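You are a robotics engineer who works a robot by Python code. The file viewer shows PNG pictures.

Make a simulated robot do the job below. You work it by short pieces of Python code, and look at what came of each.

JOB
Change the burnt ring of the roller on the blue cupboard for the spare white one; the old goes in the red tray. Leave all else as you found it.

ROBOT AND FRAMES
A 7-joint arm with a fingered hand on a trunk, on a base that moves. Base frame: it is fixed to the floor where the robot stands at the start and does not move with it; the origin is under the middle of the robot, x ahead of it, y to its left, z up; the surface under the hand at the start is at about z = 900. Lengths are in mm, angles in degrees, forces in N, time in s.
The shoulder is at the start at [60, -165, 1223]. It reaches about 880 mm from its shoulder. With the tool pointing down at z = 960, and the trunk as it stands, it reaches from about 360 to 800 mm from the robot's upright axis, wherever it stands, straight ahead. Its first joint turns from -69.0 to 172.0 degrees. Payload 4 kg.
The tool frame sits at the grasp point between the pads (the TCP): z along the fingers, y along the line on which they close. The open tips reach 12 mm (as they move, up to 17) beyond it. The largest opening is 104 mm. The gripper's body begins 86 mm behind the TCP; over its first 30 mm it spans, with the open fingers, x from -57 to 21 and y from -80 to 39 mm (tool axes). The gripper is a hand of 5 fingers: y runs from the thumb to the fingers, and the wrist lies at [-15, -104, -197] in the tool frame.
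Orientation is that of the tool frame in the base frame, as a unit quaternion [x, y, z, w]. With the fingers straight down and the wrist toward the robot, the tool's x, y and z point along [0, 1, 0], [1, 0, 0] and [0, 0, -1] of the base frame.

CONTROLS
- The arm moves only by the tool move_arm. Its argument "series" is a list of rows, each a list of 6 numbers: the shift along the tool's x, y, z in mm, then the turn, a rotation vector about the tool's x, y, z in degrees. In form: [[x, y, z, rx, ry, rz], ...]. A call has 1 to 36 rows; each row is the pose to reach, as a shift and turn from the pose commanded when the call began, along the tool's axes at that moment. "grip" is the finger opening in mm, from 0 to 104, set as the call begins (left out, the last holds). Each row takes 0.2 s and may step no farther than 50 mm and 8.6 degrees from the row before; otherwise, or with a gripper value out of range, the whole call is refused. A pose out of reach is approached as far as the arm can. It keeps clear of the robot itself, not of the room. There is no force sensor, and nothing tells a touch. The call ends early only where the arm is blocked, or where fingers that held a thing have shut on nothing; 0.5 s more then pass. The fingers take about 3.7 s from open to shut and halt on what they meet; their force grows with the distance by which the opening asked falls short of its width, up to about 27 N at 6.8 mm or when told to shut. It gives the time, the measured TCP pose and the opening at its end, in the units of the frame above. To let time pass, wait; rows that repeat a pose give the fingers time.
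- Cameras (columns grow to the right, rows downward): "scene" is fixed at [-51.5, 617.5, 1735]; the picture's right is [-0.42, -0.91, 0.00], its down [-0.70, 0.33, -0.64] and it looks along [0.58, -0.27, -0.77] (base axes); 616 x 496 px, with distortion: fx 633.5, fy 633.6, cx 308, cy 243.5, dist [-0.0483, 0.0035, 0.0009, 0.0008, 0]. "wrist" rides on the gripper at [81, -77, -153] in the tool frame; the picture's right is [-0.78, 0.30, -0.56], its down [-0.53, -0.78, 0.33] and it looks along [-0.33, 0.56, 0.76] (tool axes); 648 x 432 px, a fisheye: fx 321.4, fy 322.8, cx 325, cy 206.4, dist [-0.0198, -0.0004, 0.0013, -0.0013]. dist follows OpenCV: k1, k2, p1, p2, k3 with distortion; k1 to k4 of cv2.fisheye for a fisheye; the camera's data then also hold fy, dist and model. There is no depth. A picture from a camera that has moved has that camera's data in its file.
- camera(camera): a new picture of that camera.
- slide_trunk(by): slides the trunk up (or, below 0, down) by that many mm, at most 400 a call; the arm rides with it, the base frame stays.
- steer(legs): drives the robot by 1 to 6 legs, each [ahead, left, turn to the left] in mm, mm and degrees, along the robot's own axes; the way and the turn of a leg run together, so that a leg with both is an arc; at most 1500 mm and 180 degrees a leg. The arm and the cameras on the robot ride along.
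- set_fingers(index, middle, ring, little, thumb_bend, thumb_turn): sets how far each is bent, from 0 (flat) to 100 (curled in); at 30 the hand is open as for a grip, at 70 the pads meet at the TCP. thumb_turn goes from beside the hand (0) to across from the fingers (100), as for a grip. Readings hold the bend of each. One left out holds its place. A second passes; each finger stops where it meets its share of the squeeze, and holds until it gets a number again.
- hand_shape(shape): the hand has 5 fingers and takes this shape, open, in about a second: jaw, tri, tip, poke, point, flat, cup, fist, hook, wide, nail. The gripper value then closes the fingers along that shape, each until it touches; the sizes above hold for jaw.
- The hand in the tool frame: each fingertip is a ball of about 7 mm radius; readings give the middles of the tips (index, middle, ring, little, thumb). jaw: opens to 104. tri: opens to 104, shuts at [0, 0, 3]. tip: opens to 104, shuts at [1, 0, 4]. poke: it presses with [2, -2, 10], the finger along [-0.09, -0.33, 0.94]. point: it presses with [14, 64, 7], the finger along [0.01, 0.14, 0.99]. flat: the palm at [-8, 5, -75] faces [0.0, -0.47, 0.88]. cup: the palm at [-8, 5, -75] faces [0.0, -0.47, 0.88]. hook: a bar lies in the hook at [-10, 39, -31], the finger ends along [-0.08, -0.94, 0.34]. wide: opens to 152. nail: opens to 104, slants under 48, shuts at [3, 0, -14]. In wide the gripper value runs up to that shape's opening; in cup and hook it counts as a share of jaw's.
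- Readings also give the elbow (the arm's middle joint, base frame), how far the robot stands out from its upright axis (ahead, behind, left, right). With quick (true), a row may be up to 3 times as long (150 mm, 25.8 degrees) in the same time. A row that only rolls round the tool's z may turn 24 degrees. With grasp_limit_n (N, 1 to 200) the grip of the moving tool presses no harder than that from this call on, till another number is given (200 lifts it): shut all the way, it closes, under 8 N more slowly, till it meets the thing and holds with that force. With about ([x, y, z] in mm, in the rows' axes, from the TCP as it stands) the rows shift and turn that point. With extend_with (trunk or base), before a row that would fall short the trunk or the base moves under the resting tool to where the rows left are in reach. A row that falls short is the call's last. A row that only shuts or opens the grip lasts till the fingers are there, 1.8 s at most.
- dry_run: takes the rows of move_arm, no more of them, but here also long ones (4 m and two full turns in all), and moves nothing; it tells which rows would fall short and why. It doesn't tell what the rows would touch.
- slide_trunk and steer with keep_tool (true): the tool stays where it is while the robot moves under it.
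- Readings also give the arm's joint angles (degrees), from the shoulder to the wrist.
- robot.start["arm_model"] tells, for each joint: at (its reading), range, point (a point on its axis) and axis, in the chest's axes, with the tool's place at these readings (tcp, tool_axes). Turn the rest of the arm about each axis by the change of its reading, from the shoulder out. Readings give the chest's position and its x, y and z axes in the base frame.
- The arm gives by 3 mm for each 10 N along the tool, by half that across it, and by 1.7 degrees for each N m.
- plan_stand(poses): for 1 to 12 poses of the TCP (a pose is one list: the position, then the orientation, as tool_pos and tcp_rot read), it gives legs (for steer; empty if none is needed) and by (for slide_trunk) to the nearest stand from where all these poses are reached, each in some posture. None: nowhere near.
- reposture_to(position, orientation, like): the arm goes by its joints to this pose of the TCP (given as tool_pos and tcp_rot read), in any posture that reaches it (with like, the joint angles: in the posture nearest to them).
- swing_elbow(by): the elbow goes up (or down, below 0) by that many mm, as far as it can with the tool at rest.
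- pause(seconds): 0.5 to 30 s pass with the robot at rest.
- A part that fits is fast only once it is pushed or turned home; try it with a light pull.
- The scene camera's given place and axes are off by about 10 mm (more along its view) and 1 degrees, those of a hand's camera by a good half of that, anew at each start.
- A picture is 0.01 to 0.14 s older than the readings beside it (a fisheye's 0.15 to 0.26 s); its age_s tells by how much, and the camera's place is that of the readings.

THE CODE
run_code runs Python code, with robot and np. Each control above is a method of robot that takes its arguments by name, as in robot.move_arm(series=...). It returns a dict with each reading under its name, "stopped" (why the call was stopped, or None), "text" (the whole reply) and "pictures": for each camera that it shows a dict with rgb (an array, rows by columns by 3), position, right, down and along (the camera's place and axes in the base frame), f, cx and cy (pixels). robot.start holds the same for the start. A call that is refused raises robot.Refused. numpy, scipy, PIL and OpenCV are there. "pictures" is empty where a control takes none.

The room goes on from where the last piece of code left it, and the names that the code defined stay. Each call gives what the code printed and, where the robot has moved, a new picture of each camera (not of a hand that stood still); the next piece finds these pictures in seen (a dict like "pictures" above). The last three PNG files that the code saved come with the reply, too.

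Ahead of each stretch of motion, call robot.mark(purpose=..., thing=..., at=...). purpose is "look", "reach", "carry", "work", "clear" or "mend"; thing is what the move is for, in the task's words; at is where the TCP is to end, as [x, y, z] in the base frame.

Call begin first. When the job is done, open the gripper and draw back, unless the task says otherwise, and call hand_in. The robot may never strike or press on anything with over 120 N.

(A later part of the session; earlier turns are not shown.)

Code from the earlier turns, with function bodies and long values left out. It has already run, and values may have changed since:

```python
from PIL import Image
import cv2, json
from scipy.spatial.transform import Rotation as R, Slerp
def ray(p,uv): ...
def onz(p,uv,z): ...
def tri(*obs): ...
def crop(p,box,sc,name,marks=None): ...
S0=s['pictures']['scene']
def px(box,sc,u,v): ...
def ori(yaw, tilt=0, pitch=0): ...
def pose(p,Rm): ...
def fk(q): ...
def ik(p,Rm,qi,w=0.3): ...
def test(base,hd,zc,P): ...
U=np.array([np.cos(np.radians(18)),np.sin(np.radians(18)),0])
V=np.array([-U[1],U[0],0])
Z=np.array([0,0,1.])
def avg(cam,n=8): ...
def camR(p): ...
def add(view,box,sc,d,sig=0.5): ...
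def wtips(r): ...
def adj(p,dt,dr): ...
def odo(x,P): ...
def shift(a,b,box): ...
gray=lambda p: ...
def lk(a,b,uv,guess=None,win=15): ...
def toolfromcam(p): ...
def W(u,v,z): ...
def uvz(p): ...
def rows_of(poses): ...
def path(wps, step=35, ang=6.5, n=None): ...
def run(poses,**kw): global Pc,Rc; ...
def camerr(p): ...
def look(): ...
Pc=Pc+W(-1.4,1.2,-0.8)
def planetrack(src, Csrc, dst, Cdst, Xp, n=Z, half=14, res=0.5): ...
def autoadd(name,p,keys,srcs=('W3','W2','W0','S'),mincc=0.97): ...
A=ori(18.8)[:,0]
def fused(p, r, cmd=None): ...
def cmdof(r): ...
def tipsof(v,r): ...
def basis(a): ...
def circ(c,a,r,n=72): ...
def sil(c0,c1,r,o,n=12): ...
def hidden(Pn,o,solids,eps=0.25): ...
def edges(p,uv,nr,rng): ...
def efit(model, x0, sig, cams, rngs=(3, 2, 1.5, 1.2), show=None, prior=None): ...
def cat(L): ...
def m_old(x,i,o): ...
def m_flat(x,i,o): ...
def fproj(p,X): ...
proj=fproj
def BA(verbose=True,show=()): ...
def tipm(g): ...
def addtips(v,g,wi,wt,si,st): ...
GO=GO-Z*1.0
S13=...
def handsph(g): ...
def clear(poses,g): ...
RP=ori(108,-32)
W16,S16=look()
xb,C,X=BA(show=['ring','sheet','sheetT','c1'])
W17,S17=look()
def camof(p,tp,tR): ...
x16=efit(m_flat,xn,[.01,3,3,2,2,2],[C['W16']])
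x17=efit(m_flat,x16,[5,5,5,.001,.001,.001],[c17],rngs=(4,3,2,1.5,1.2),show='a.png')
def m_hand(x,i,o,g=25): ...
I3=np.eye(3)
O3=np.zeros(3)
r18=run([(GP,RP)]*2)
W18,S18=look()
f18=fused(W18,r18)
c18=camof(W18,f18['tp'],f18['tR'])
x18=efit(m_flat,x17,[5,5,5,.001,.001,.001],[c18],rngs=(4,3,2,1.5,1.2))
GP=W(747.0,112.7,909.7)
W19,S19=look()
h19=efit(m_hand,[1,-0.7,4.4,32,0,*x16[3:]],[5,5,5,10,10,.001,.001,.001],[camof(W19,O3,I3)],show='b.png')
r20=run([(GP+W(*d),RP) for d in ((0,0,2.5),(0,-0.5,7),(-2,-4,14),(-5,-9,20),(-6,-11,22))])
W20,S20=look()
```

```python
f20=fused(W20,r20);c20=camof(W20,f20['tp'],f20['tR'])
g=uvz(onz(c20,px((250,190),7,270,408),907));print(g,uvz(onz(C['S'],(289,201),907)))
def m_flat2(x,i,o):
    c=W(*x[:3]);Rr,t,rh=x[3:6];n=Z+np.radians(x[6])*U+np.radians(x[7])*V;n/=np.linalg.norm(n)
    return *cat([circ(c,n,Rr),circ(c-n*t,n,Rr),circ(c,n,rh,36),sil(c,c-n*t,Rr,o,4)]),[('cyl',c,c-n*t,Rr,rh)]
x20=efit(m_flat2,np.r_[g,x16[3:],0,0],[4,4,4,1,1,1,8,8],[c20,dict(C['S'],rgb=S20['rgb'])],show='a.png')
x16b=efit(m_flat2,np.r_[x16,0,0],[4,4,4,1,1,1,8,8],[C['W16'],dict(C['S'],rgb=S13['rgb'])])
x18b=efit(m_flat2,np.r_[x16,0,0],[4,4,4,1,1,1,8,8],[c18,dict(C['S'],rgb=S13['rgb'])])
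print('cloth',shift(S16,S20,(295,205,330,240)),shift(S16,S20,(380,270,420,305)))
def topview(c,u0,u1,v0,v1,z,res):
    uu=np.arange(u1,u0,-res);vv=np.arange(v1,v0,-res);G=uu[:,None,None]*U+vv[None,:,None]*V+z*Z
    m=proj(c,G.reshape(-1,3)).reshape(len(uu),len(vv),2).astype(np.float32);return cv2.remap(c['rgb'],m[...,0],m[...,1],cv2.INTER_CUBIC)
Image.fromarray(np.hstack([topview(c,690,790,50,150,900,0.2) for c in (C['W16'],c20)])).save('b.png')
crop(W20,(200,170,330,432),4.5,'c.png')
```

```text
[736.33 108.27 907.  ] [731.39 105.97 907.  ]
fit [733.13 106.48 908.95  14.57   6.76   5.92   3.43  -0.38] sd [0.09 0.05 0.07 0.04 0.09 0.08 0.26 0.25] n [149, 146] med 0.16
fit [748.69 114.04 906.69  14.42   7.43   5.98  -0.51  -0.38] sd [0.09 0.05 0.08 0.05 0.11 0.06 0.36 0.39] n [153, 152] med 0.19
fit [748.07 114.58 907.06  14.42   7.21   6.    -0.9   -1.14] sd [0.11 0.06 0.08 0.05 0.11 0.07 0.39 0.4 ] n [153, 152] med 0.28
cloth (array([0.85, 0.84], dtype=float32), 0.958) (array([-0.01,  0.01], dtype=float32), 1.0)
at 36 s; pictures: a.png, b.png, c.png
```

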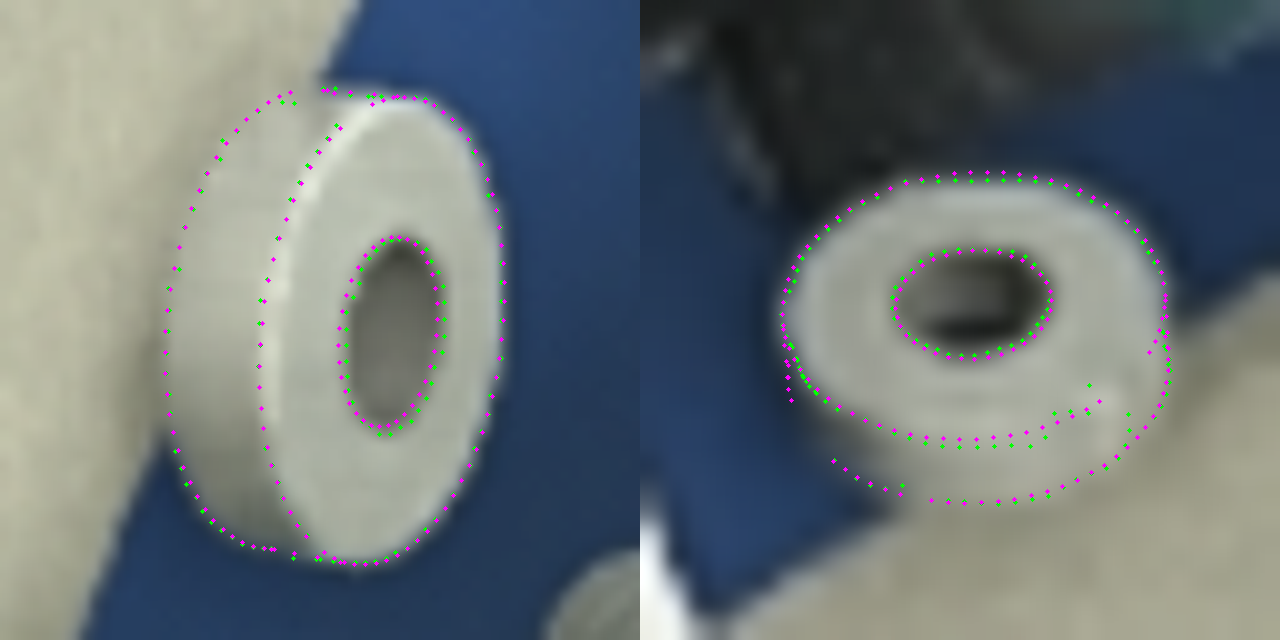

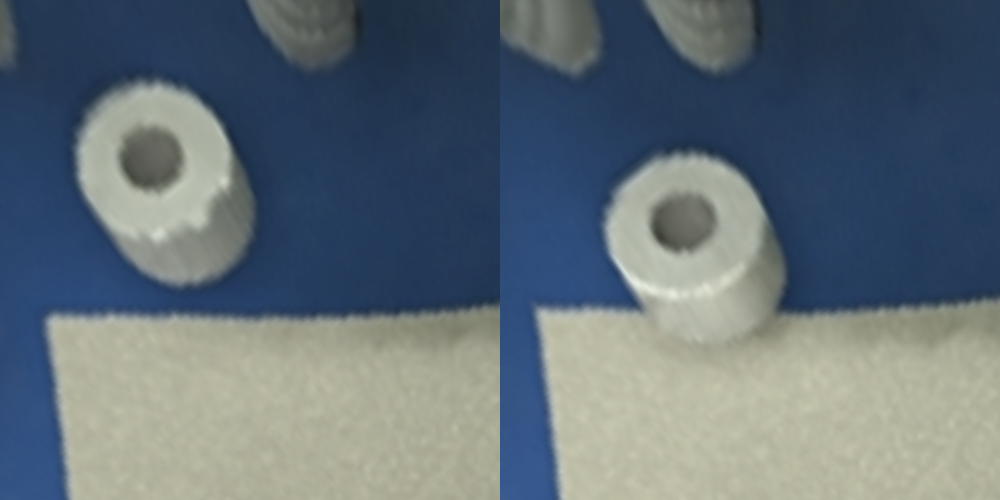

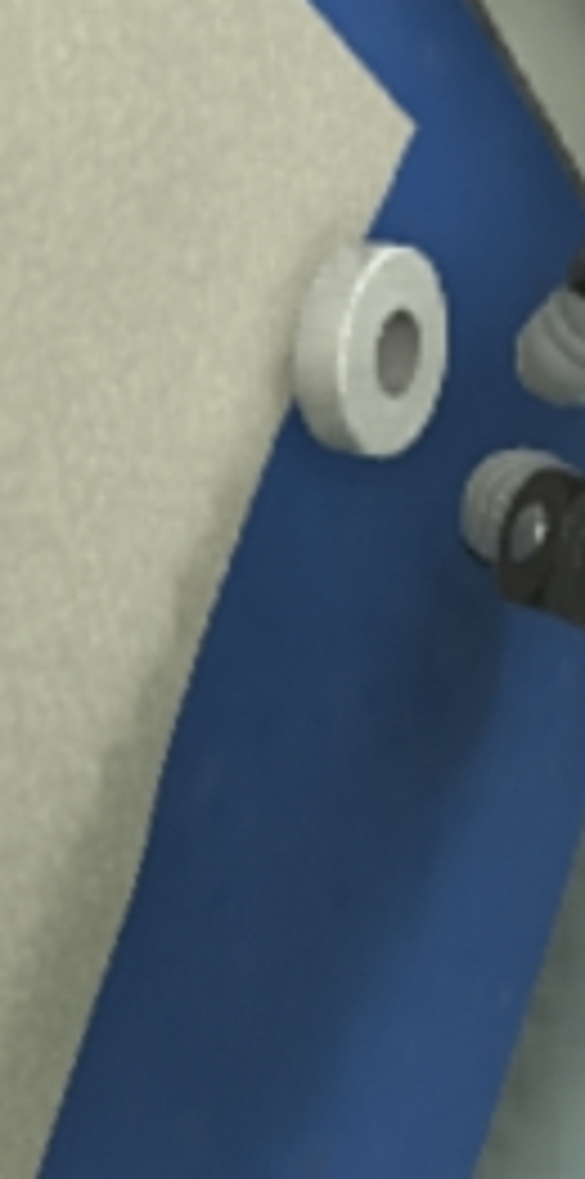

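```python
RN=ori(18+78,-13);BO=W(722,80,945)
clear([(BO,RN)],104);clear([(W(733,106,z),RN) for z in (940,920,900)],38)
RI=ori(18.8,77)
clear([(W(471,vv,958),RI) for vv in (215,262)],28)
test([-81.5,264],17.6,1222.3,{'bo':(BO,RN),'pick':(W(735,106,900),RN),'ins0':(W(471,215,955),RI),'ins':(W(471,265,955),RI)})
print(robot.dry_run(series=rows_of([(BO,RN),(W(735,106,900),RN),(W(700,90,960),RN),(W(560,140,1010),ori(55,25)),(W(471,190,965),RI),(W(471,265,955),RI)]))['text'])
```

```text
[722.  80. 945.] sheet 5.0 2 roller 242.0 19 top 35.1 15
[733. 106. 940.] sheet 11.0 3 roller 225.0 19 top 30.1 15
[733. 106. 920.] sheet 13.0 3 roller 216.0 19 top 10.1 15
[733. 106. 900.] sheet 14.0 4 roller 209.0 19 top -9.9 15
[471. 215. 958.] sheet 161.0 6 roller 13.0 0 top 16.4 7
[471. 262. 958.] sheet 161.0 6 roller -3.0 0 top 16.4 7
   bo [ 71.  29. -58.  42.  96. -70. -80.] 0.0 margin 40.0 elbow [ 347.   70. 1137.]
   pick [ 69.  21. -52.  32.  89. -68. -85.] 0.0 margin 30.0 elbow [ 346.  115. 1118.]
   ins0 [ 45.  67. -81. 112.  45.  13.  97.] 0.0 margin 32.0 elbow [ 219. -131. 1118.]
   ins [ 35.  59. -68. 114.  62.   3.  75.] 0.0 margin 30.0 elbow [ 217. -108. 1071.]
every row is in reach
fingertips at the last pose, as now bent (base frame): [[372.0, 404.0, 957.0], [377.0, 351.0, 960.0], [378.0, 339.0, 945.0], [380.0, 330.0, 935.0], [355.0, 397.0, 956.0]]
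at 36 s; pictures: scene, wrist
```

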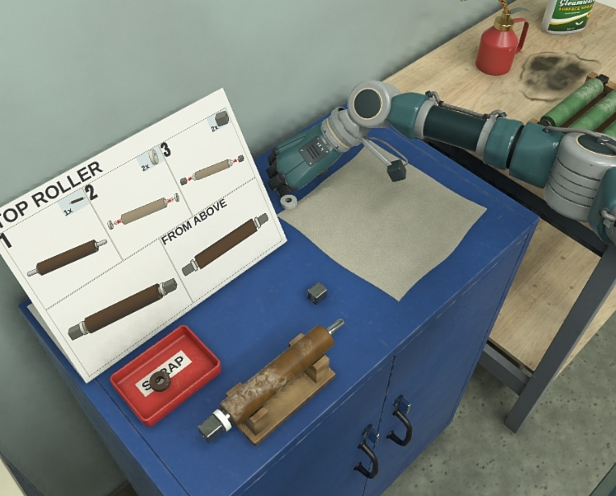

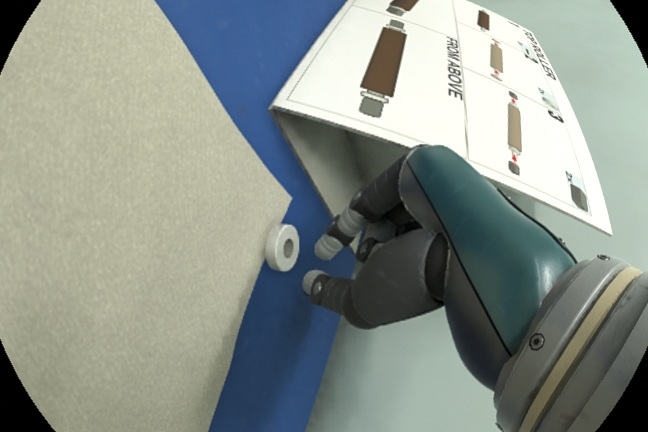

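```python
RN=ori(18+78,-14);BO=W(724,74,940)
robot.mark(purpose='mend',thing='spare white ring: grip it anew after it slipped',at=W(733,106,905).tolist())
r21=run(path([(BO,RN)],step=20))
r=robot.hand_shape(shape='nail');print(r['fingertips'],r['bend'])
r22=run(path([(W(731,88,930),RN)],n=6),grip=39)
W22,S22=look();print(r22['fingertips'],r22['bend'])
crop(W22,(240,160,420,350),6,'a.png')
```

```text
t 37.8 stopped None cmd [724.  74. 940.] err [-0.8   1.09  2.6 ] [-0.28 -0.17  0.14] gap 0.1 tips [2.1, 3.7, 4.0] [0.0, -6.1, 3.4] q [76.8, 33.1, -76.1, 45.9, 109.9, -62.6, -80.3] trunk [-718.0, 192.0]
[[0.5, 56.9, 2.8], [-7.6, -4.1, -47.6], [-24.7, -7.6, -57.0], [-37.2, -7.7, -63.0], [0.5, -58.0, 1.8]] [31.0, 93.0, 96.0, 97.0, 33.0, 98.0]
t 41.0 stopped None cmd [731.  88. 930.] err [ 0.83 -0.25  1.1 ] [-0.29 -0.17  0.03] gap 39.2 tips [2.3, 26.1, -13.7] [2.1, -27.4, -15.9] q [76.3, 30.0, -75.7, 42.2, 109.6, -62.1, -81.5] trunk [-718.0, 192.0]
wrist [0. 0. 0.] 0.568315019623533
scene [0. 0. 0.] 0.3998028601103198
cam-derived err [ 0.2  -0.32 -0.16] [-0.21  0.03  0.06] age 0.213
[[2.3, 26.1, -13.7], [-8.7, -4.0, -46.7], [-23.6, -7.0, -55.8], [-36.8, -7.3, -62.5], [2.1, -27.4, -15.9]] [65.0, 93.0, 95.0, 96.0, 44.0, 100.0]
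at 41 s; pictures: scene, wrist, a.png
```

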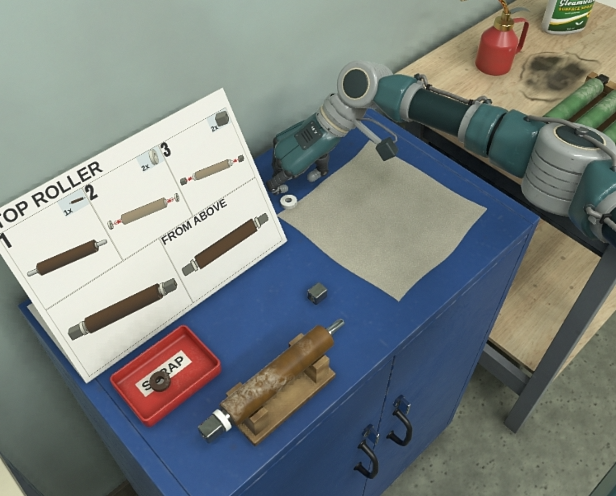

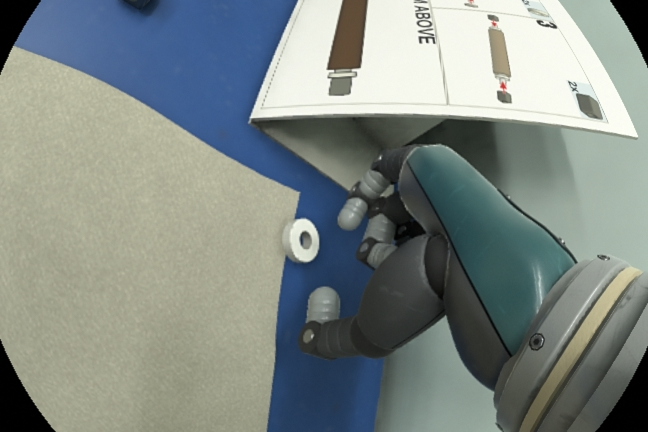

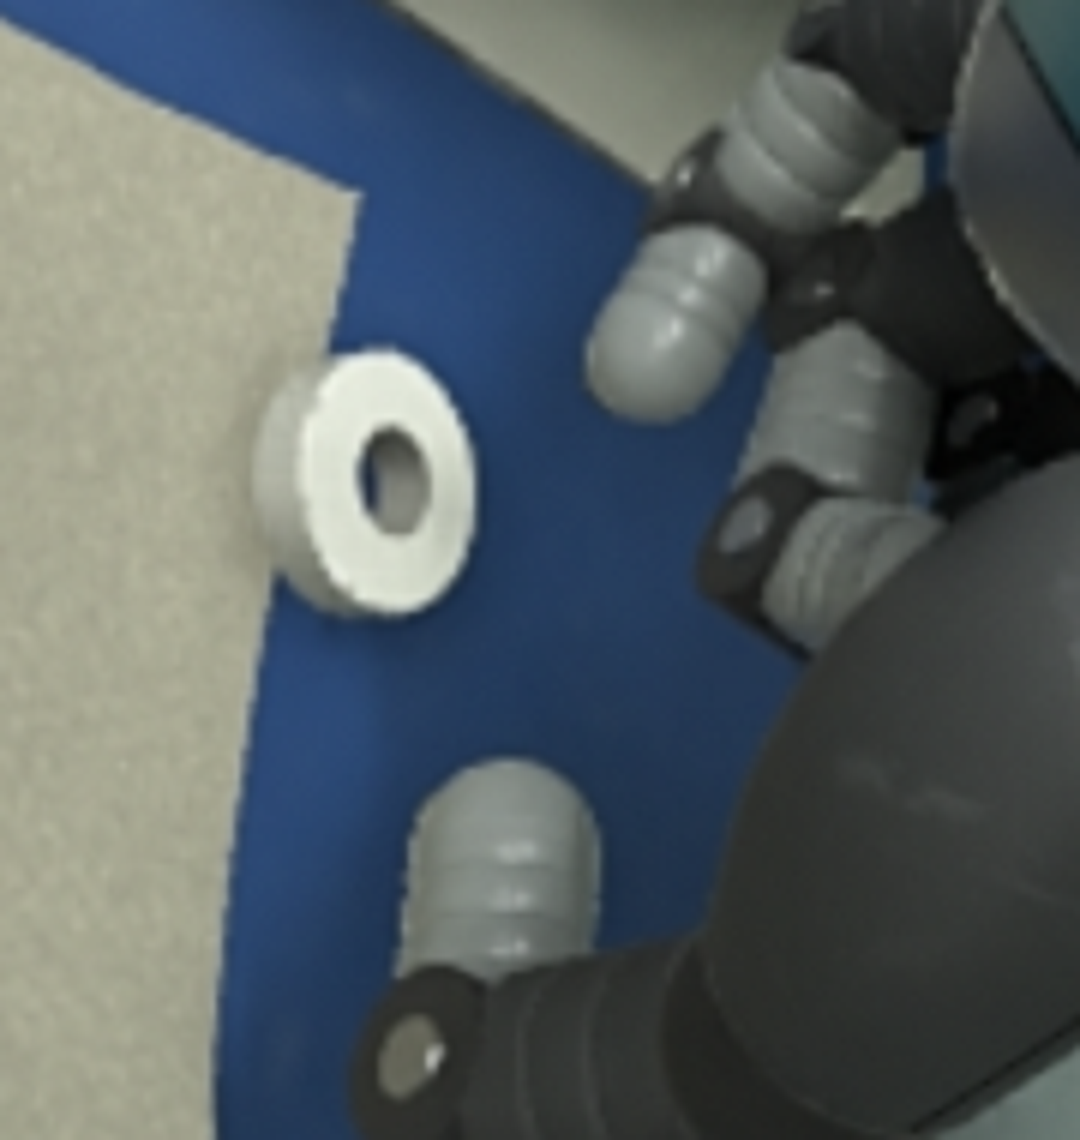

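```python
f22=fused(W22,r22,Pc+W(0.3,0.3,0.2));c22=camof(W22,f22['tp'],f22['tR']);print(uvz(c22['tp']-Pc))
x22=efit(m_flat2,x20,[4,4,4,1,1,1,8,8],[c22,dict(C['S'],rgb=S22['rgb'])],rngs=(4,3,2,1.5,1.2),show='a.png')
tp_=c22['tp']+np.array(r22['fingertips'])[[0,4]]@c22['tR'].T
crop(S22,(260,150,345,220),13,'b.png',marks=proj(C['S'],tp_))
print(proj(c22,tp_),px((240,160),6,655,355),px((240,160),6,505,853))
crop(S13,(325,280,385,340),16,'c.png')
```

```text
[0.16 0.26 0.64]
fit [732.91 106.05 907.59  14.52   7.35   6.06   4.71  -1.11] sd [0.12 0.06 0.13 0.05 0.16 0.06 0.42 0.51] n [147, 146] med 0.3
[[347.47 217.95]
 [324.01 299.68]] (348.6666666666667, 218.66666666666666) (323.6666666666667, 301.66666666666663)
at 41 s; pictures: a.png, b.png, c.png
```

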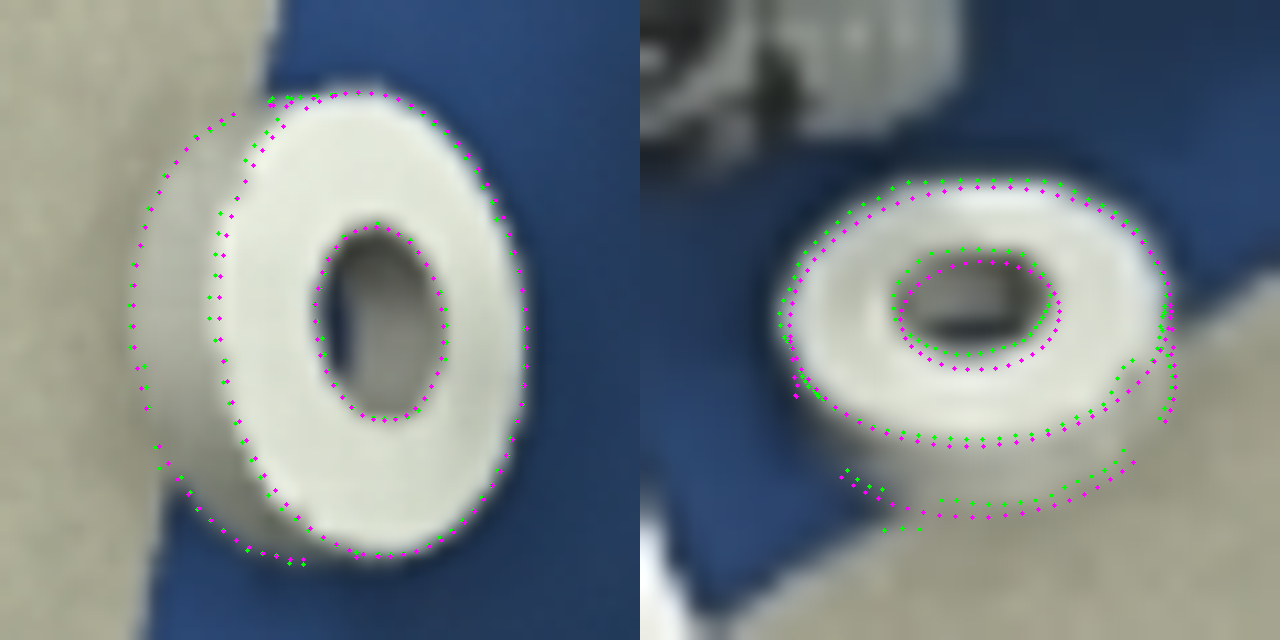

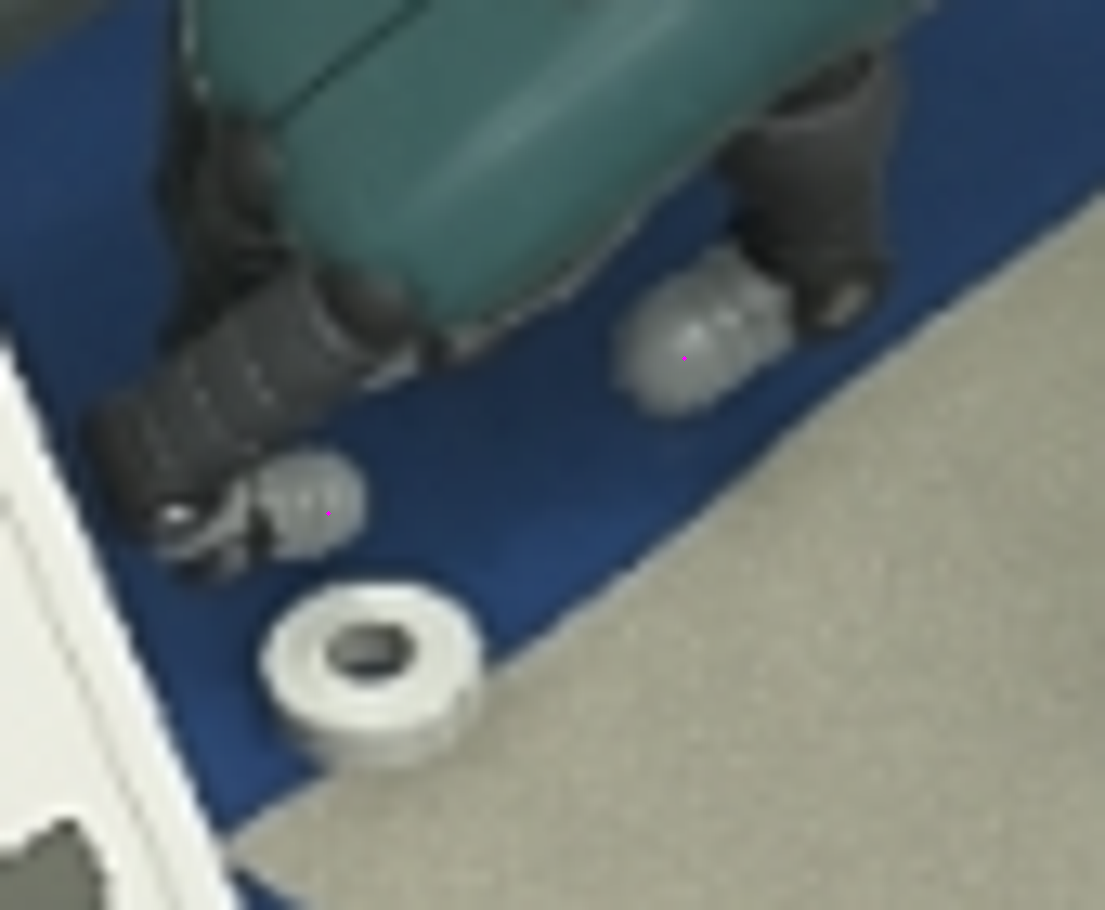

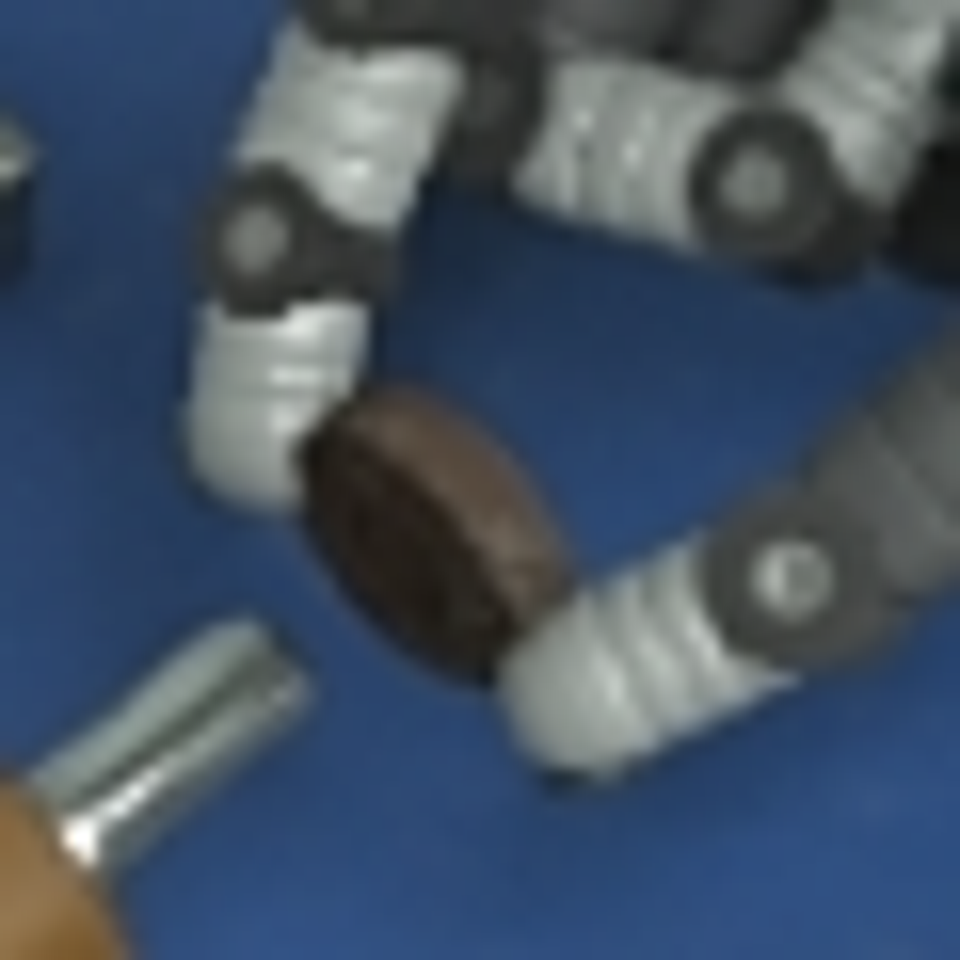

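```python
off=W(0.6,0.4,0.6)
pin=RN@np.array([2.2,-0.8,-12.5]);GN=W(733.0,106.2,0)-pin*[1,1,0]+Z*895.0-off
pp=path([(GN+W(-0.5,-1,14),RN),(GN,RN)],step=10)
clear(pp[-3:],45)
r23=run(pp)
W23,S23=look()
f23=fused(W23,r23);c23=camof(W23,f23['tp'],f23['tR'])
x23=efit(m_flat2,x22,[4,4,4,1,1,1,8,8],[c23,dict(C['S'],rgb=S22['rgb'])],rngs=(4,3,2,1.5,1.2))
for t in np.array(r23['fingertips'])[[0,4]]: print(uvz(c23['tp']+c23['tR']@t)-x23[:3])
crop(W23,(260,180,420,350),7,'a.png')
crop(S23,(260,160,345,230),13,'b.png')
print('sheet',shift(S0,S23,(150,100,250,240)))
```

```text
[737. 105. 901.] sheet 15.0 4 roller 210.0 19 top -8.5 15
[738. 105. 896.] sheet 15.0 4 roller 208.0 19 top -13.8 15
[738. 106. 894.] sheet 15.0 4 roller 207.0 19 top -15.5 15
t 42.9 stopped None cmd [737.61 105.51 894.4 ] err [-0.43 -1.31  2.3 ] [-0.28 -0.17  0.14] gap 38.0 tips [2.3, 26.1, -13.7] [2.1, -27.4, -15.9] q [73.5, 25.8, -74.7, 37.1, 108.9, -60.0, -84.3] trunk [-718.0, 192.0]
wrist [0. 0. 0.] 2.5575631572930955
scene [0. 0. 0.] 0.39963975876274266
cam-derived err [-1.46  0.57  2.38] [-0.18 -0.02 -0.01] age 0.189
fit [733.97 105.93 908.15  14.44   6.87   6.05   2.82   0.27] sd [0.1  0.05 0.1  0.05 0.12 0.07 0.29 0.33] n [152, 146] med 0.19
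[ 2.67 25.85  1.43]
[ -8.8  -26.42   3.39]
sheet (array([-0.02,  0.02], dtype=float32), 0.999)
at 43 s; pictures: scene, wrist, a.png, b.png
```

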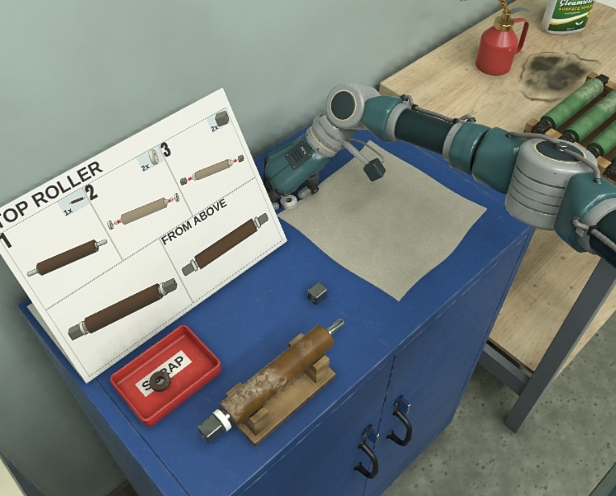

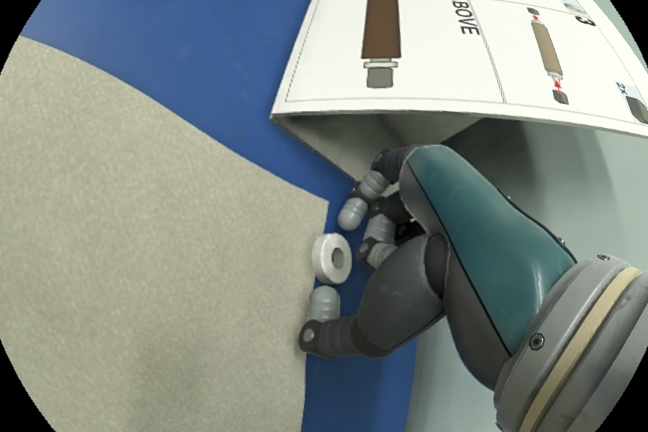

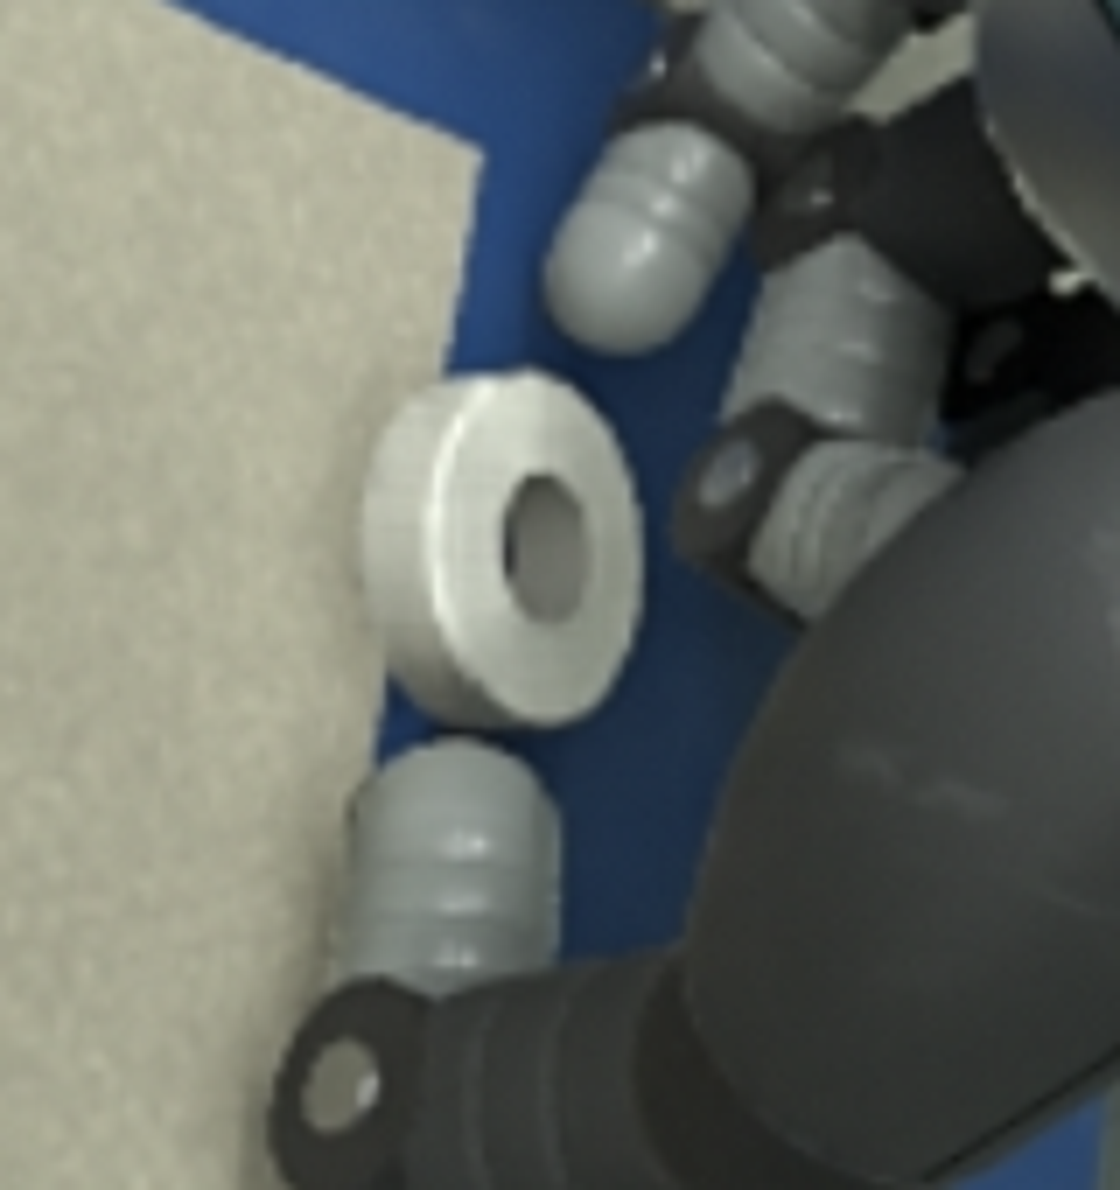

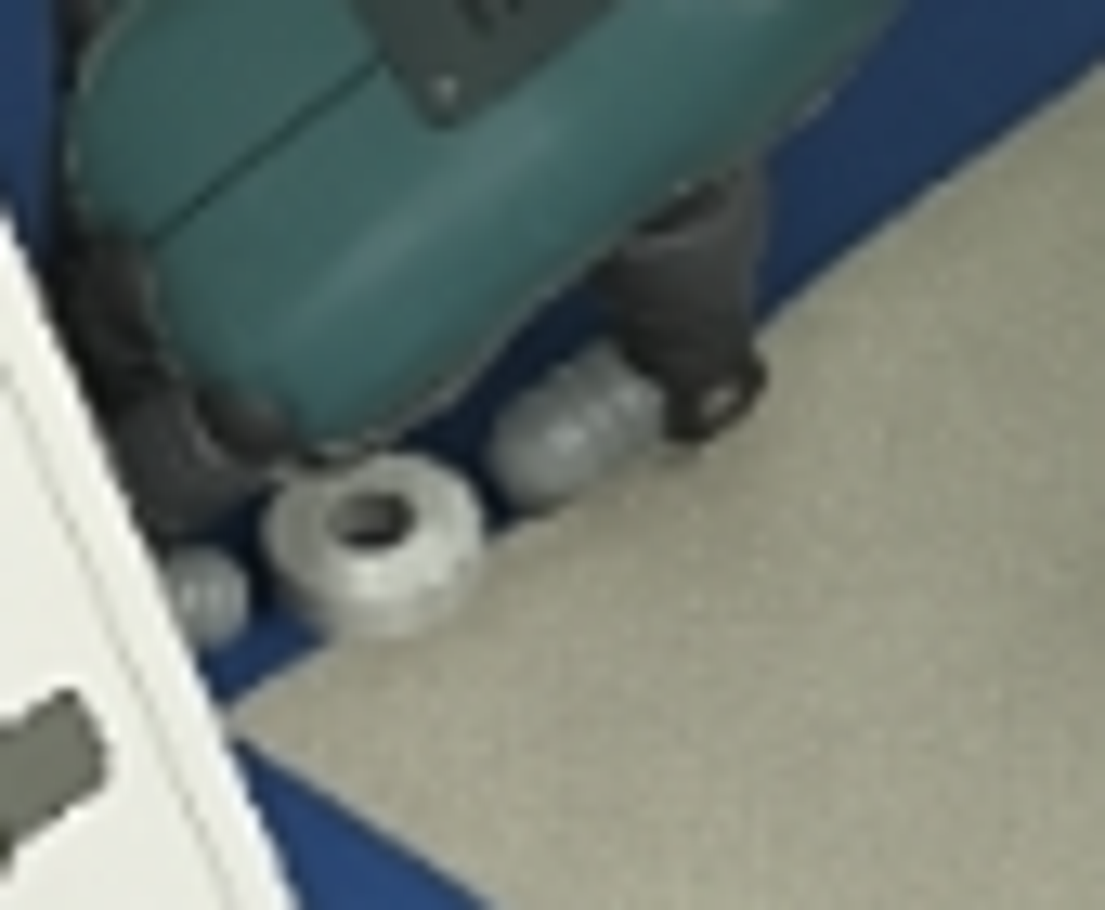

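```python
res={}
for n,a,b in (('ring',(546,548),(370,519)),('index',(625,274),(198,597)),('thumb',(453,846),(549,452)),('thIP',(342,1085),(717,397))):
    Xd,e=tri((c23,px((260,180),7,*a)),(C['S'],px((260,160),13,*b)));res[n]=Xd;print(n,uvz(Xd),uvz(Xd-res['ring']),c23['tR'].T@(Xd-c23['tp']),e)
print('thumb',shift(W22,W23,(312,295,336,345)),'index',shift(W22,W23,(345,200,362,225)))
```

```text
ring [734.18 105.86 908.56] [0. 0. 0.] [ -0.38   0.24 -12.09] [0.1, 0.1]
index [738.6  132.29 908.98] [ 4.42 26.42  0.42] [  0.69  27.   -12.67] [0.0, 0.0]
thumb [727.55  79.82 909.07] [ -6.63 -26.04   0.51] [  0.51 -26.61 -12.95] [0.4, 0.4]
thIP [715.92  59.66 913.94] [-18.26 -46.2    5.38] [  6.26 -48.73 -19.51] [0.2, 0.2]
thumb (array([ 0.53, -0.91], dtype=float32), 0.998) index (array([ 0.46, -0.05], dtype=float32), 0.907)
at 43 s; pictures: none, as the robot has not moved
```

```python
GN=GN+W(0.5,0,0.3)
r24=run([(GN,RN)]*5,grip=0,grasp_limit_n=5)
W24,S24=look()
crop(W24,(260,180,420,350),7,'a.png')
crop(S24,(260,160,345,230),13,'b.png')
```

```text
t 44.6 stopped None cmd [738.11 105.51 894.7 ] err [-0.62 -1.31  2.3 ] [-0.28 -0.17  0.14] gap 21.9 tips [2.8, 17.6, -12.9] [3.3, -21.5, -15.0] q [73.5, 25.7, -74.7, 36.9, 108.9, -60.0, -84.4] trunk [-718.0, 192.0]
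wrist [0. 0. 0.] 2.1796077198597774
scene [0. 0. 0.] 0.3991662739142578
cam-derived err [-1.69  0.57  2.42] [-0.17 -0.04 -0.01] age 0.199
at 45 s; pictures: scene, wrist, a.png, b.png
```

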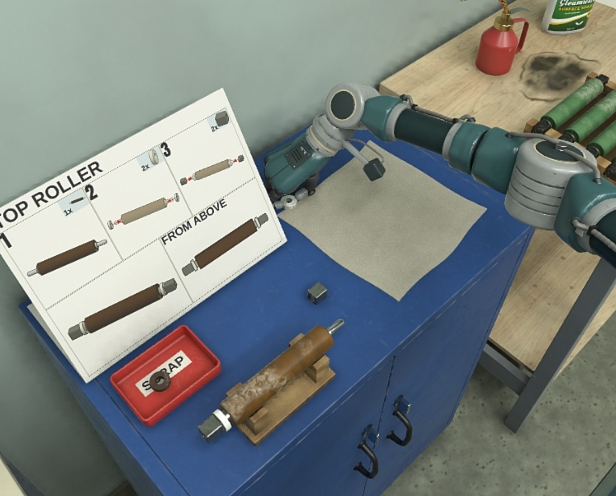

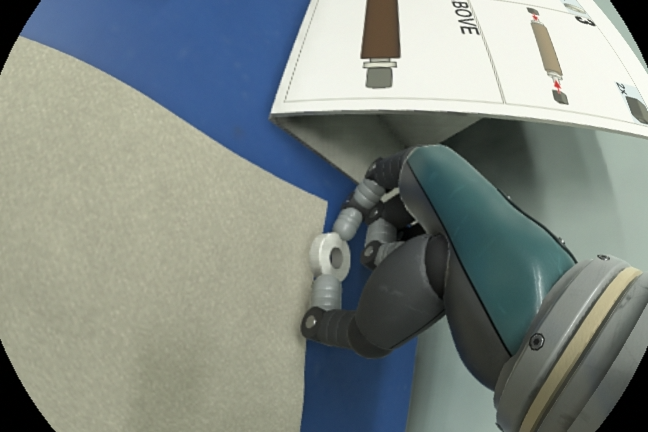

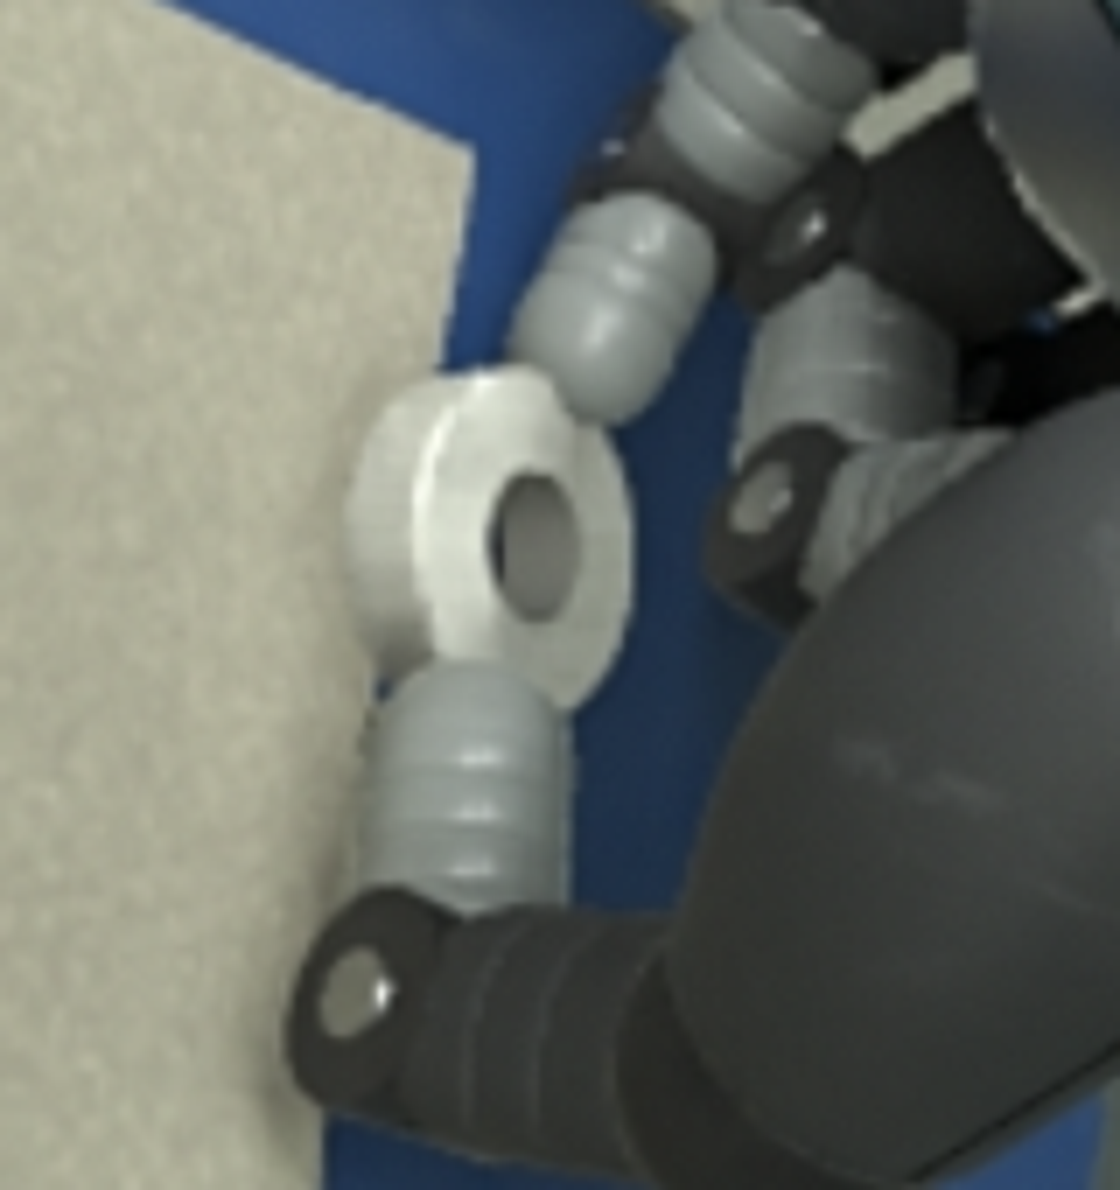

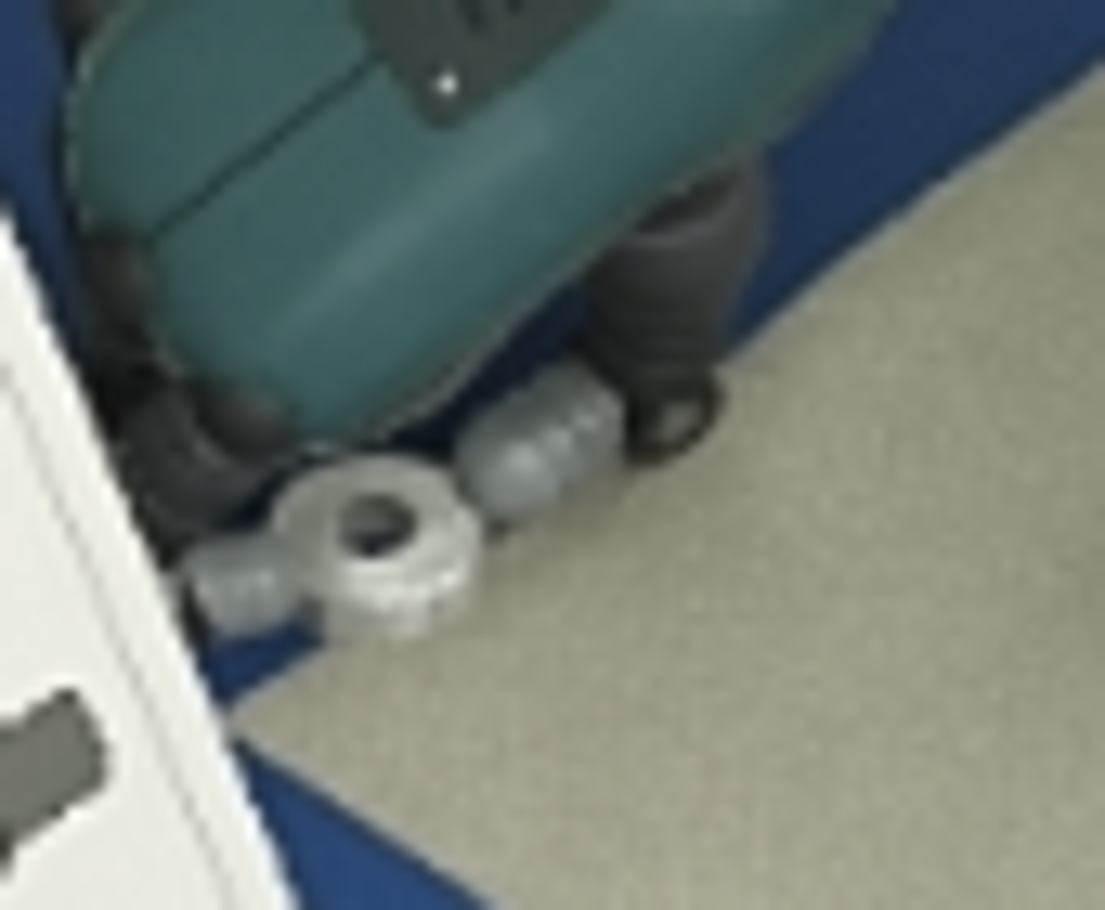

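```python
r25=run([(GN+Z*5,RN),(GN+Z*9,RN)])
W25,S25=look()
crop(W25,(260,180,420,350),7,'a.png')
crop(S25,(260,160,345,230),13,'b.png')
def m_nail(x,i,o):
    c=x[:3];n=R.from_euler('yx',[x[3],x[4]],degrees=True).apply([0,0,1]);Rr,t,rh=x[5:8]
    a=np.array([1.5,19,-12.5]);b=np.array([1.5,-20.5,-13.5])
    return *cat([circ(c,n,Rr),circ(c+n*t,n,Rr),circ(c,n,rh,36),sil(c,c+n*t,Rr,o,4)]),[('cyl',c,c+n*t,Rr,rh),('cap',b,b+[0,-20,-5],9.5),('cap',a,a+[0,14,-5],8)]
DIM=[14.45,7.5,6.0];SG=[5,5,5,15,15,.001,.001,.001]
h24=efit(m_nail,[0,0.2,-11.5,18,0,*DIM],SG,[camof(W24,O3,I3)])
h25=efit(m_nail,h24,SG,[camof(W25,O3,I3)],show='c.png')
```

```text
t 45.3 stopped None cmd [738.11 105.51 903.7 ] err [ 0.1  -0.07  1.3 ] [-0.28 -0.28  0.03] gap 21.9 tips [2.8, 17.6, -12.9] [3.3, -21.5, -15.0] q [74.2, 25.9, -74.6, 37.5, 108.6, -60.6, -83.6] trunk [-718.0, 192.0]
wrist [0. 0. 0.] 2.1792403739902455
scene [0. 0. 0.] 0.40013942710515293
cam-derived err [-1.09  1.18  1.25] [-0.22 -0.03  0.02] age 0.197
fit [  1.3   -0.71 -12.72  18.47  -0.96  14.45   7.5    6.  ] sd [0.36 0.4  0.67 0.43 0.46 0.   0.   0.  ] n [108] med 0.24
fit [  1.42  -0.65 -12.57  18.35  -1.76  14.45   7.5    6.  ] sd [0.31 0.35 0.6  0.47 0.47 0.   0.   0.  ] n [111] med 0.22
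at 45 s; pictures: scene, wrist, a.png, b.png, c.png
```

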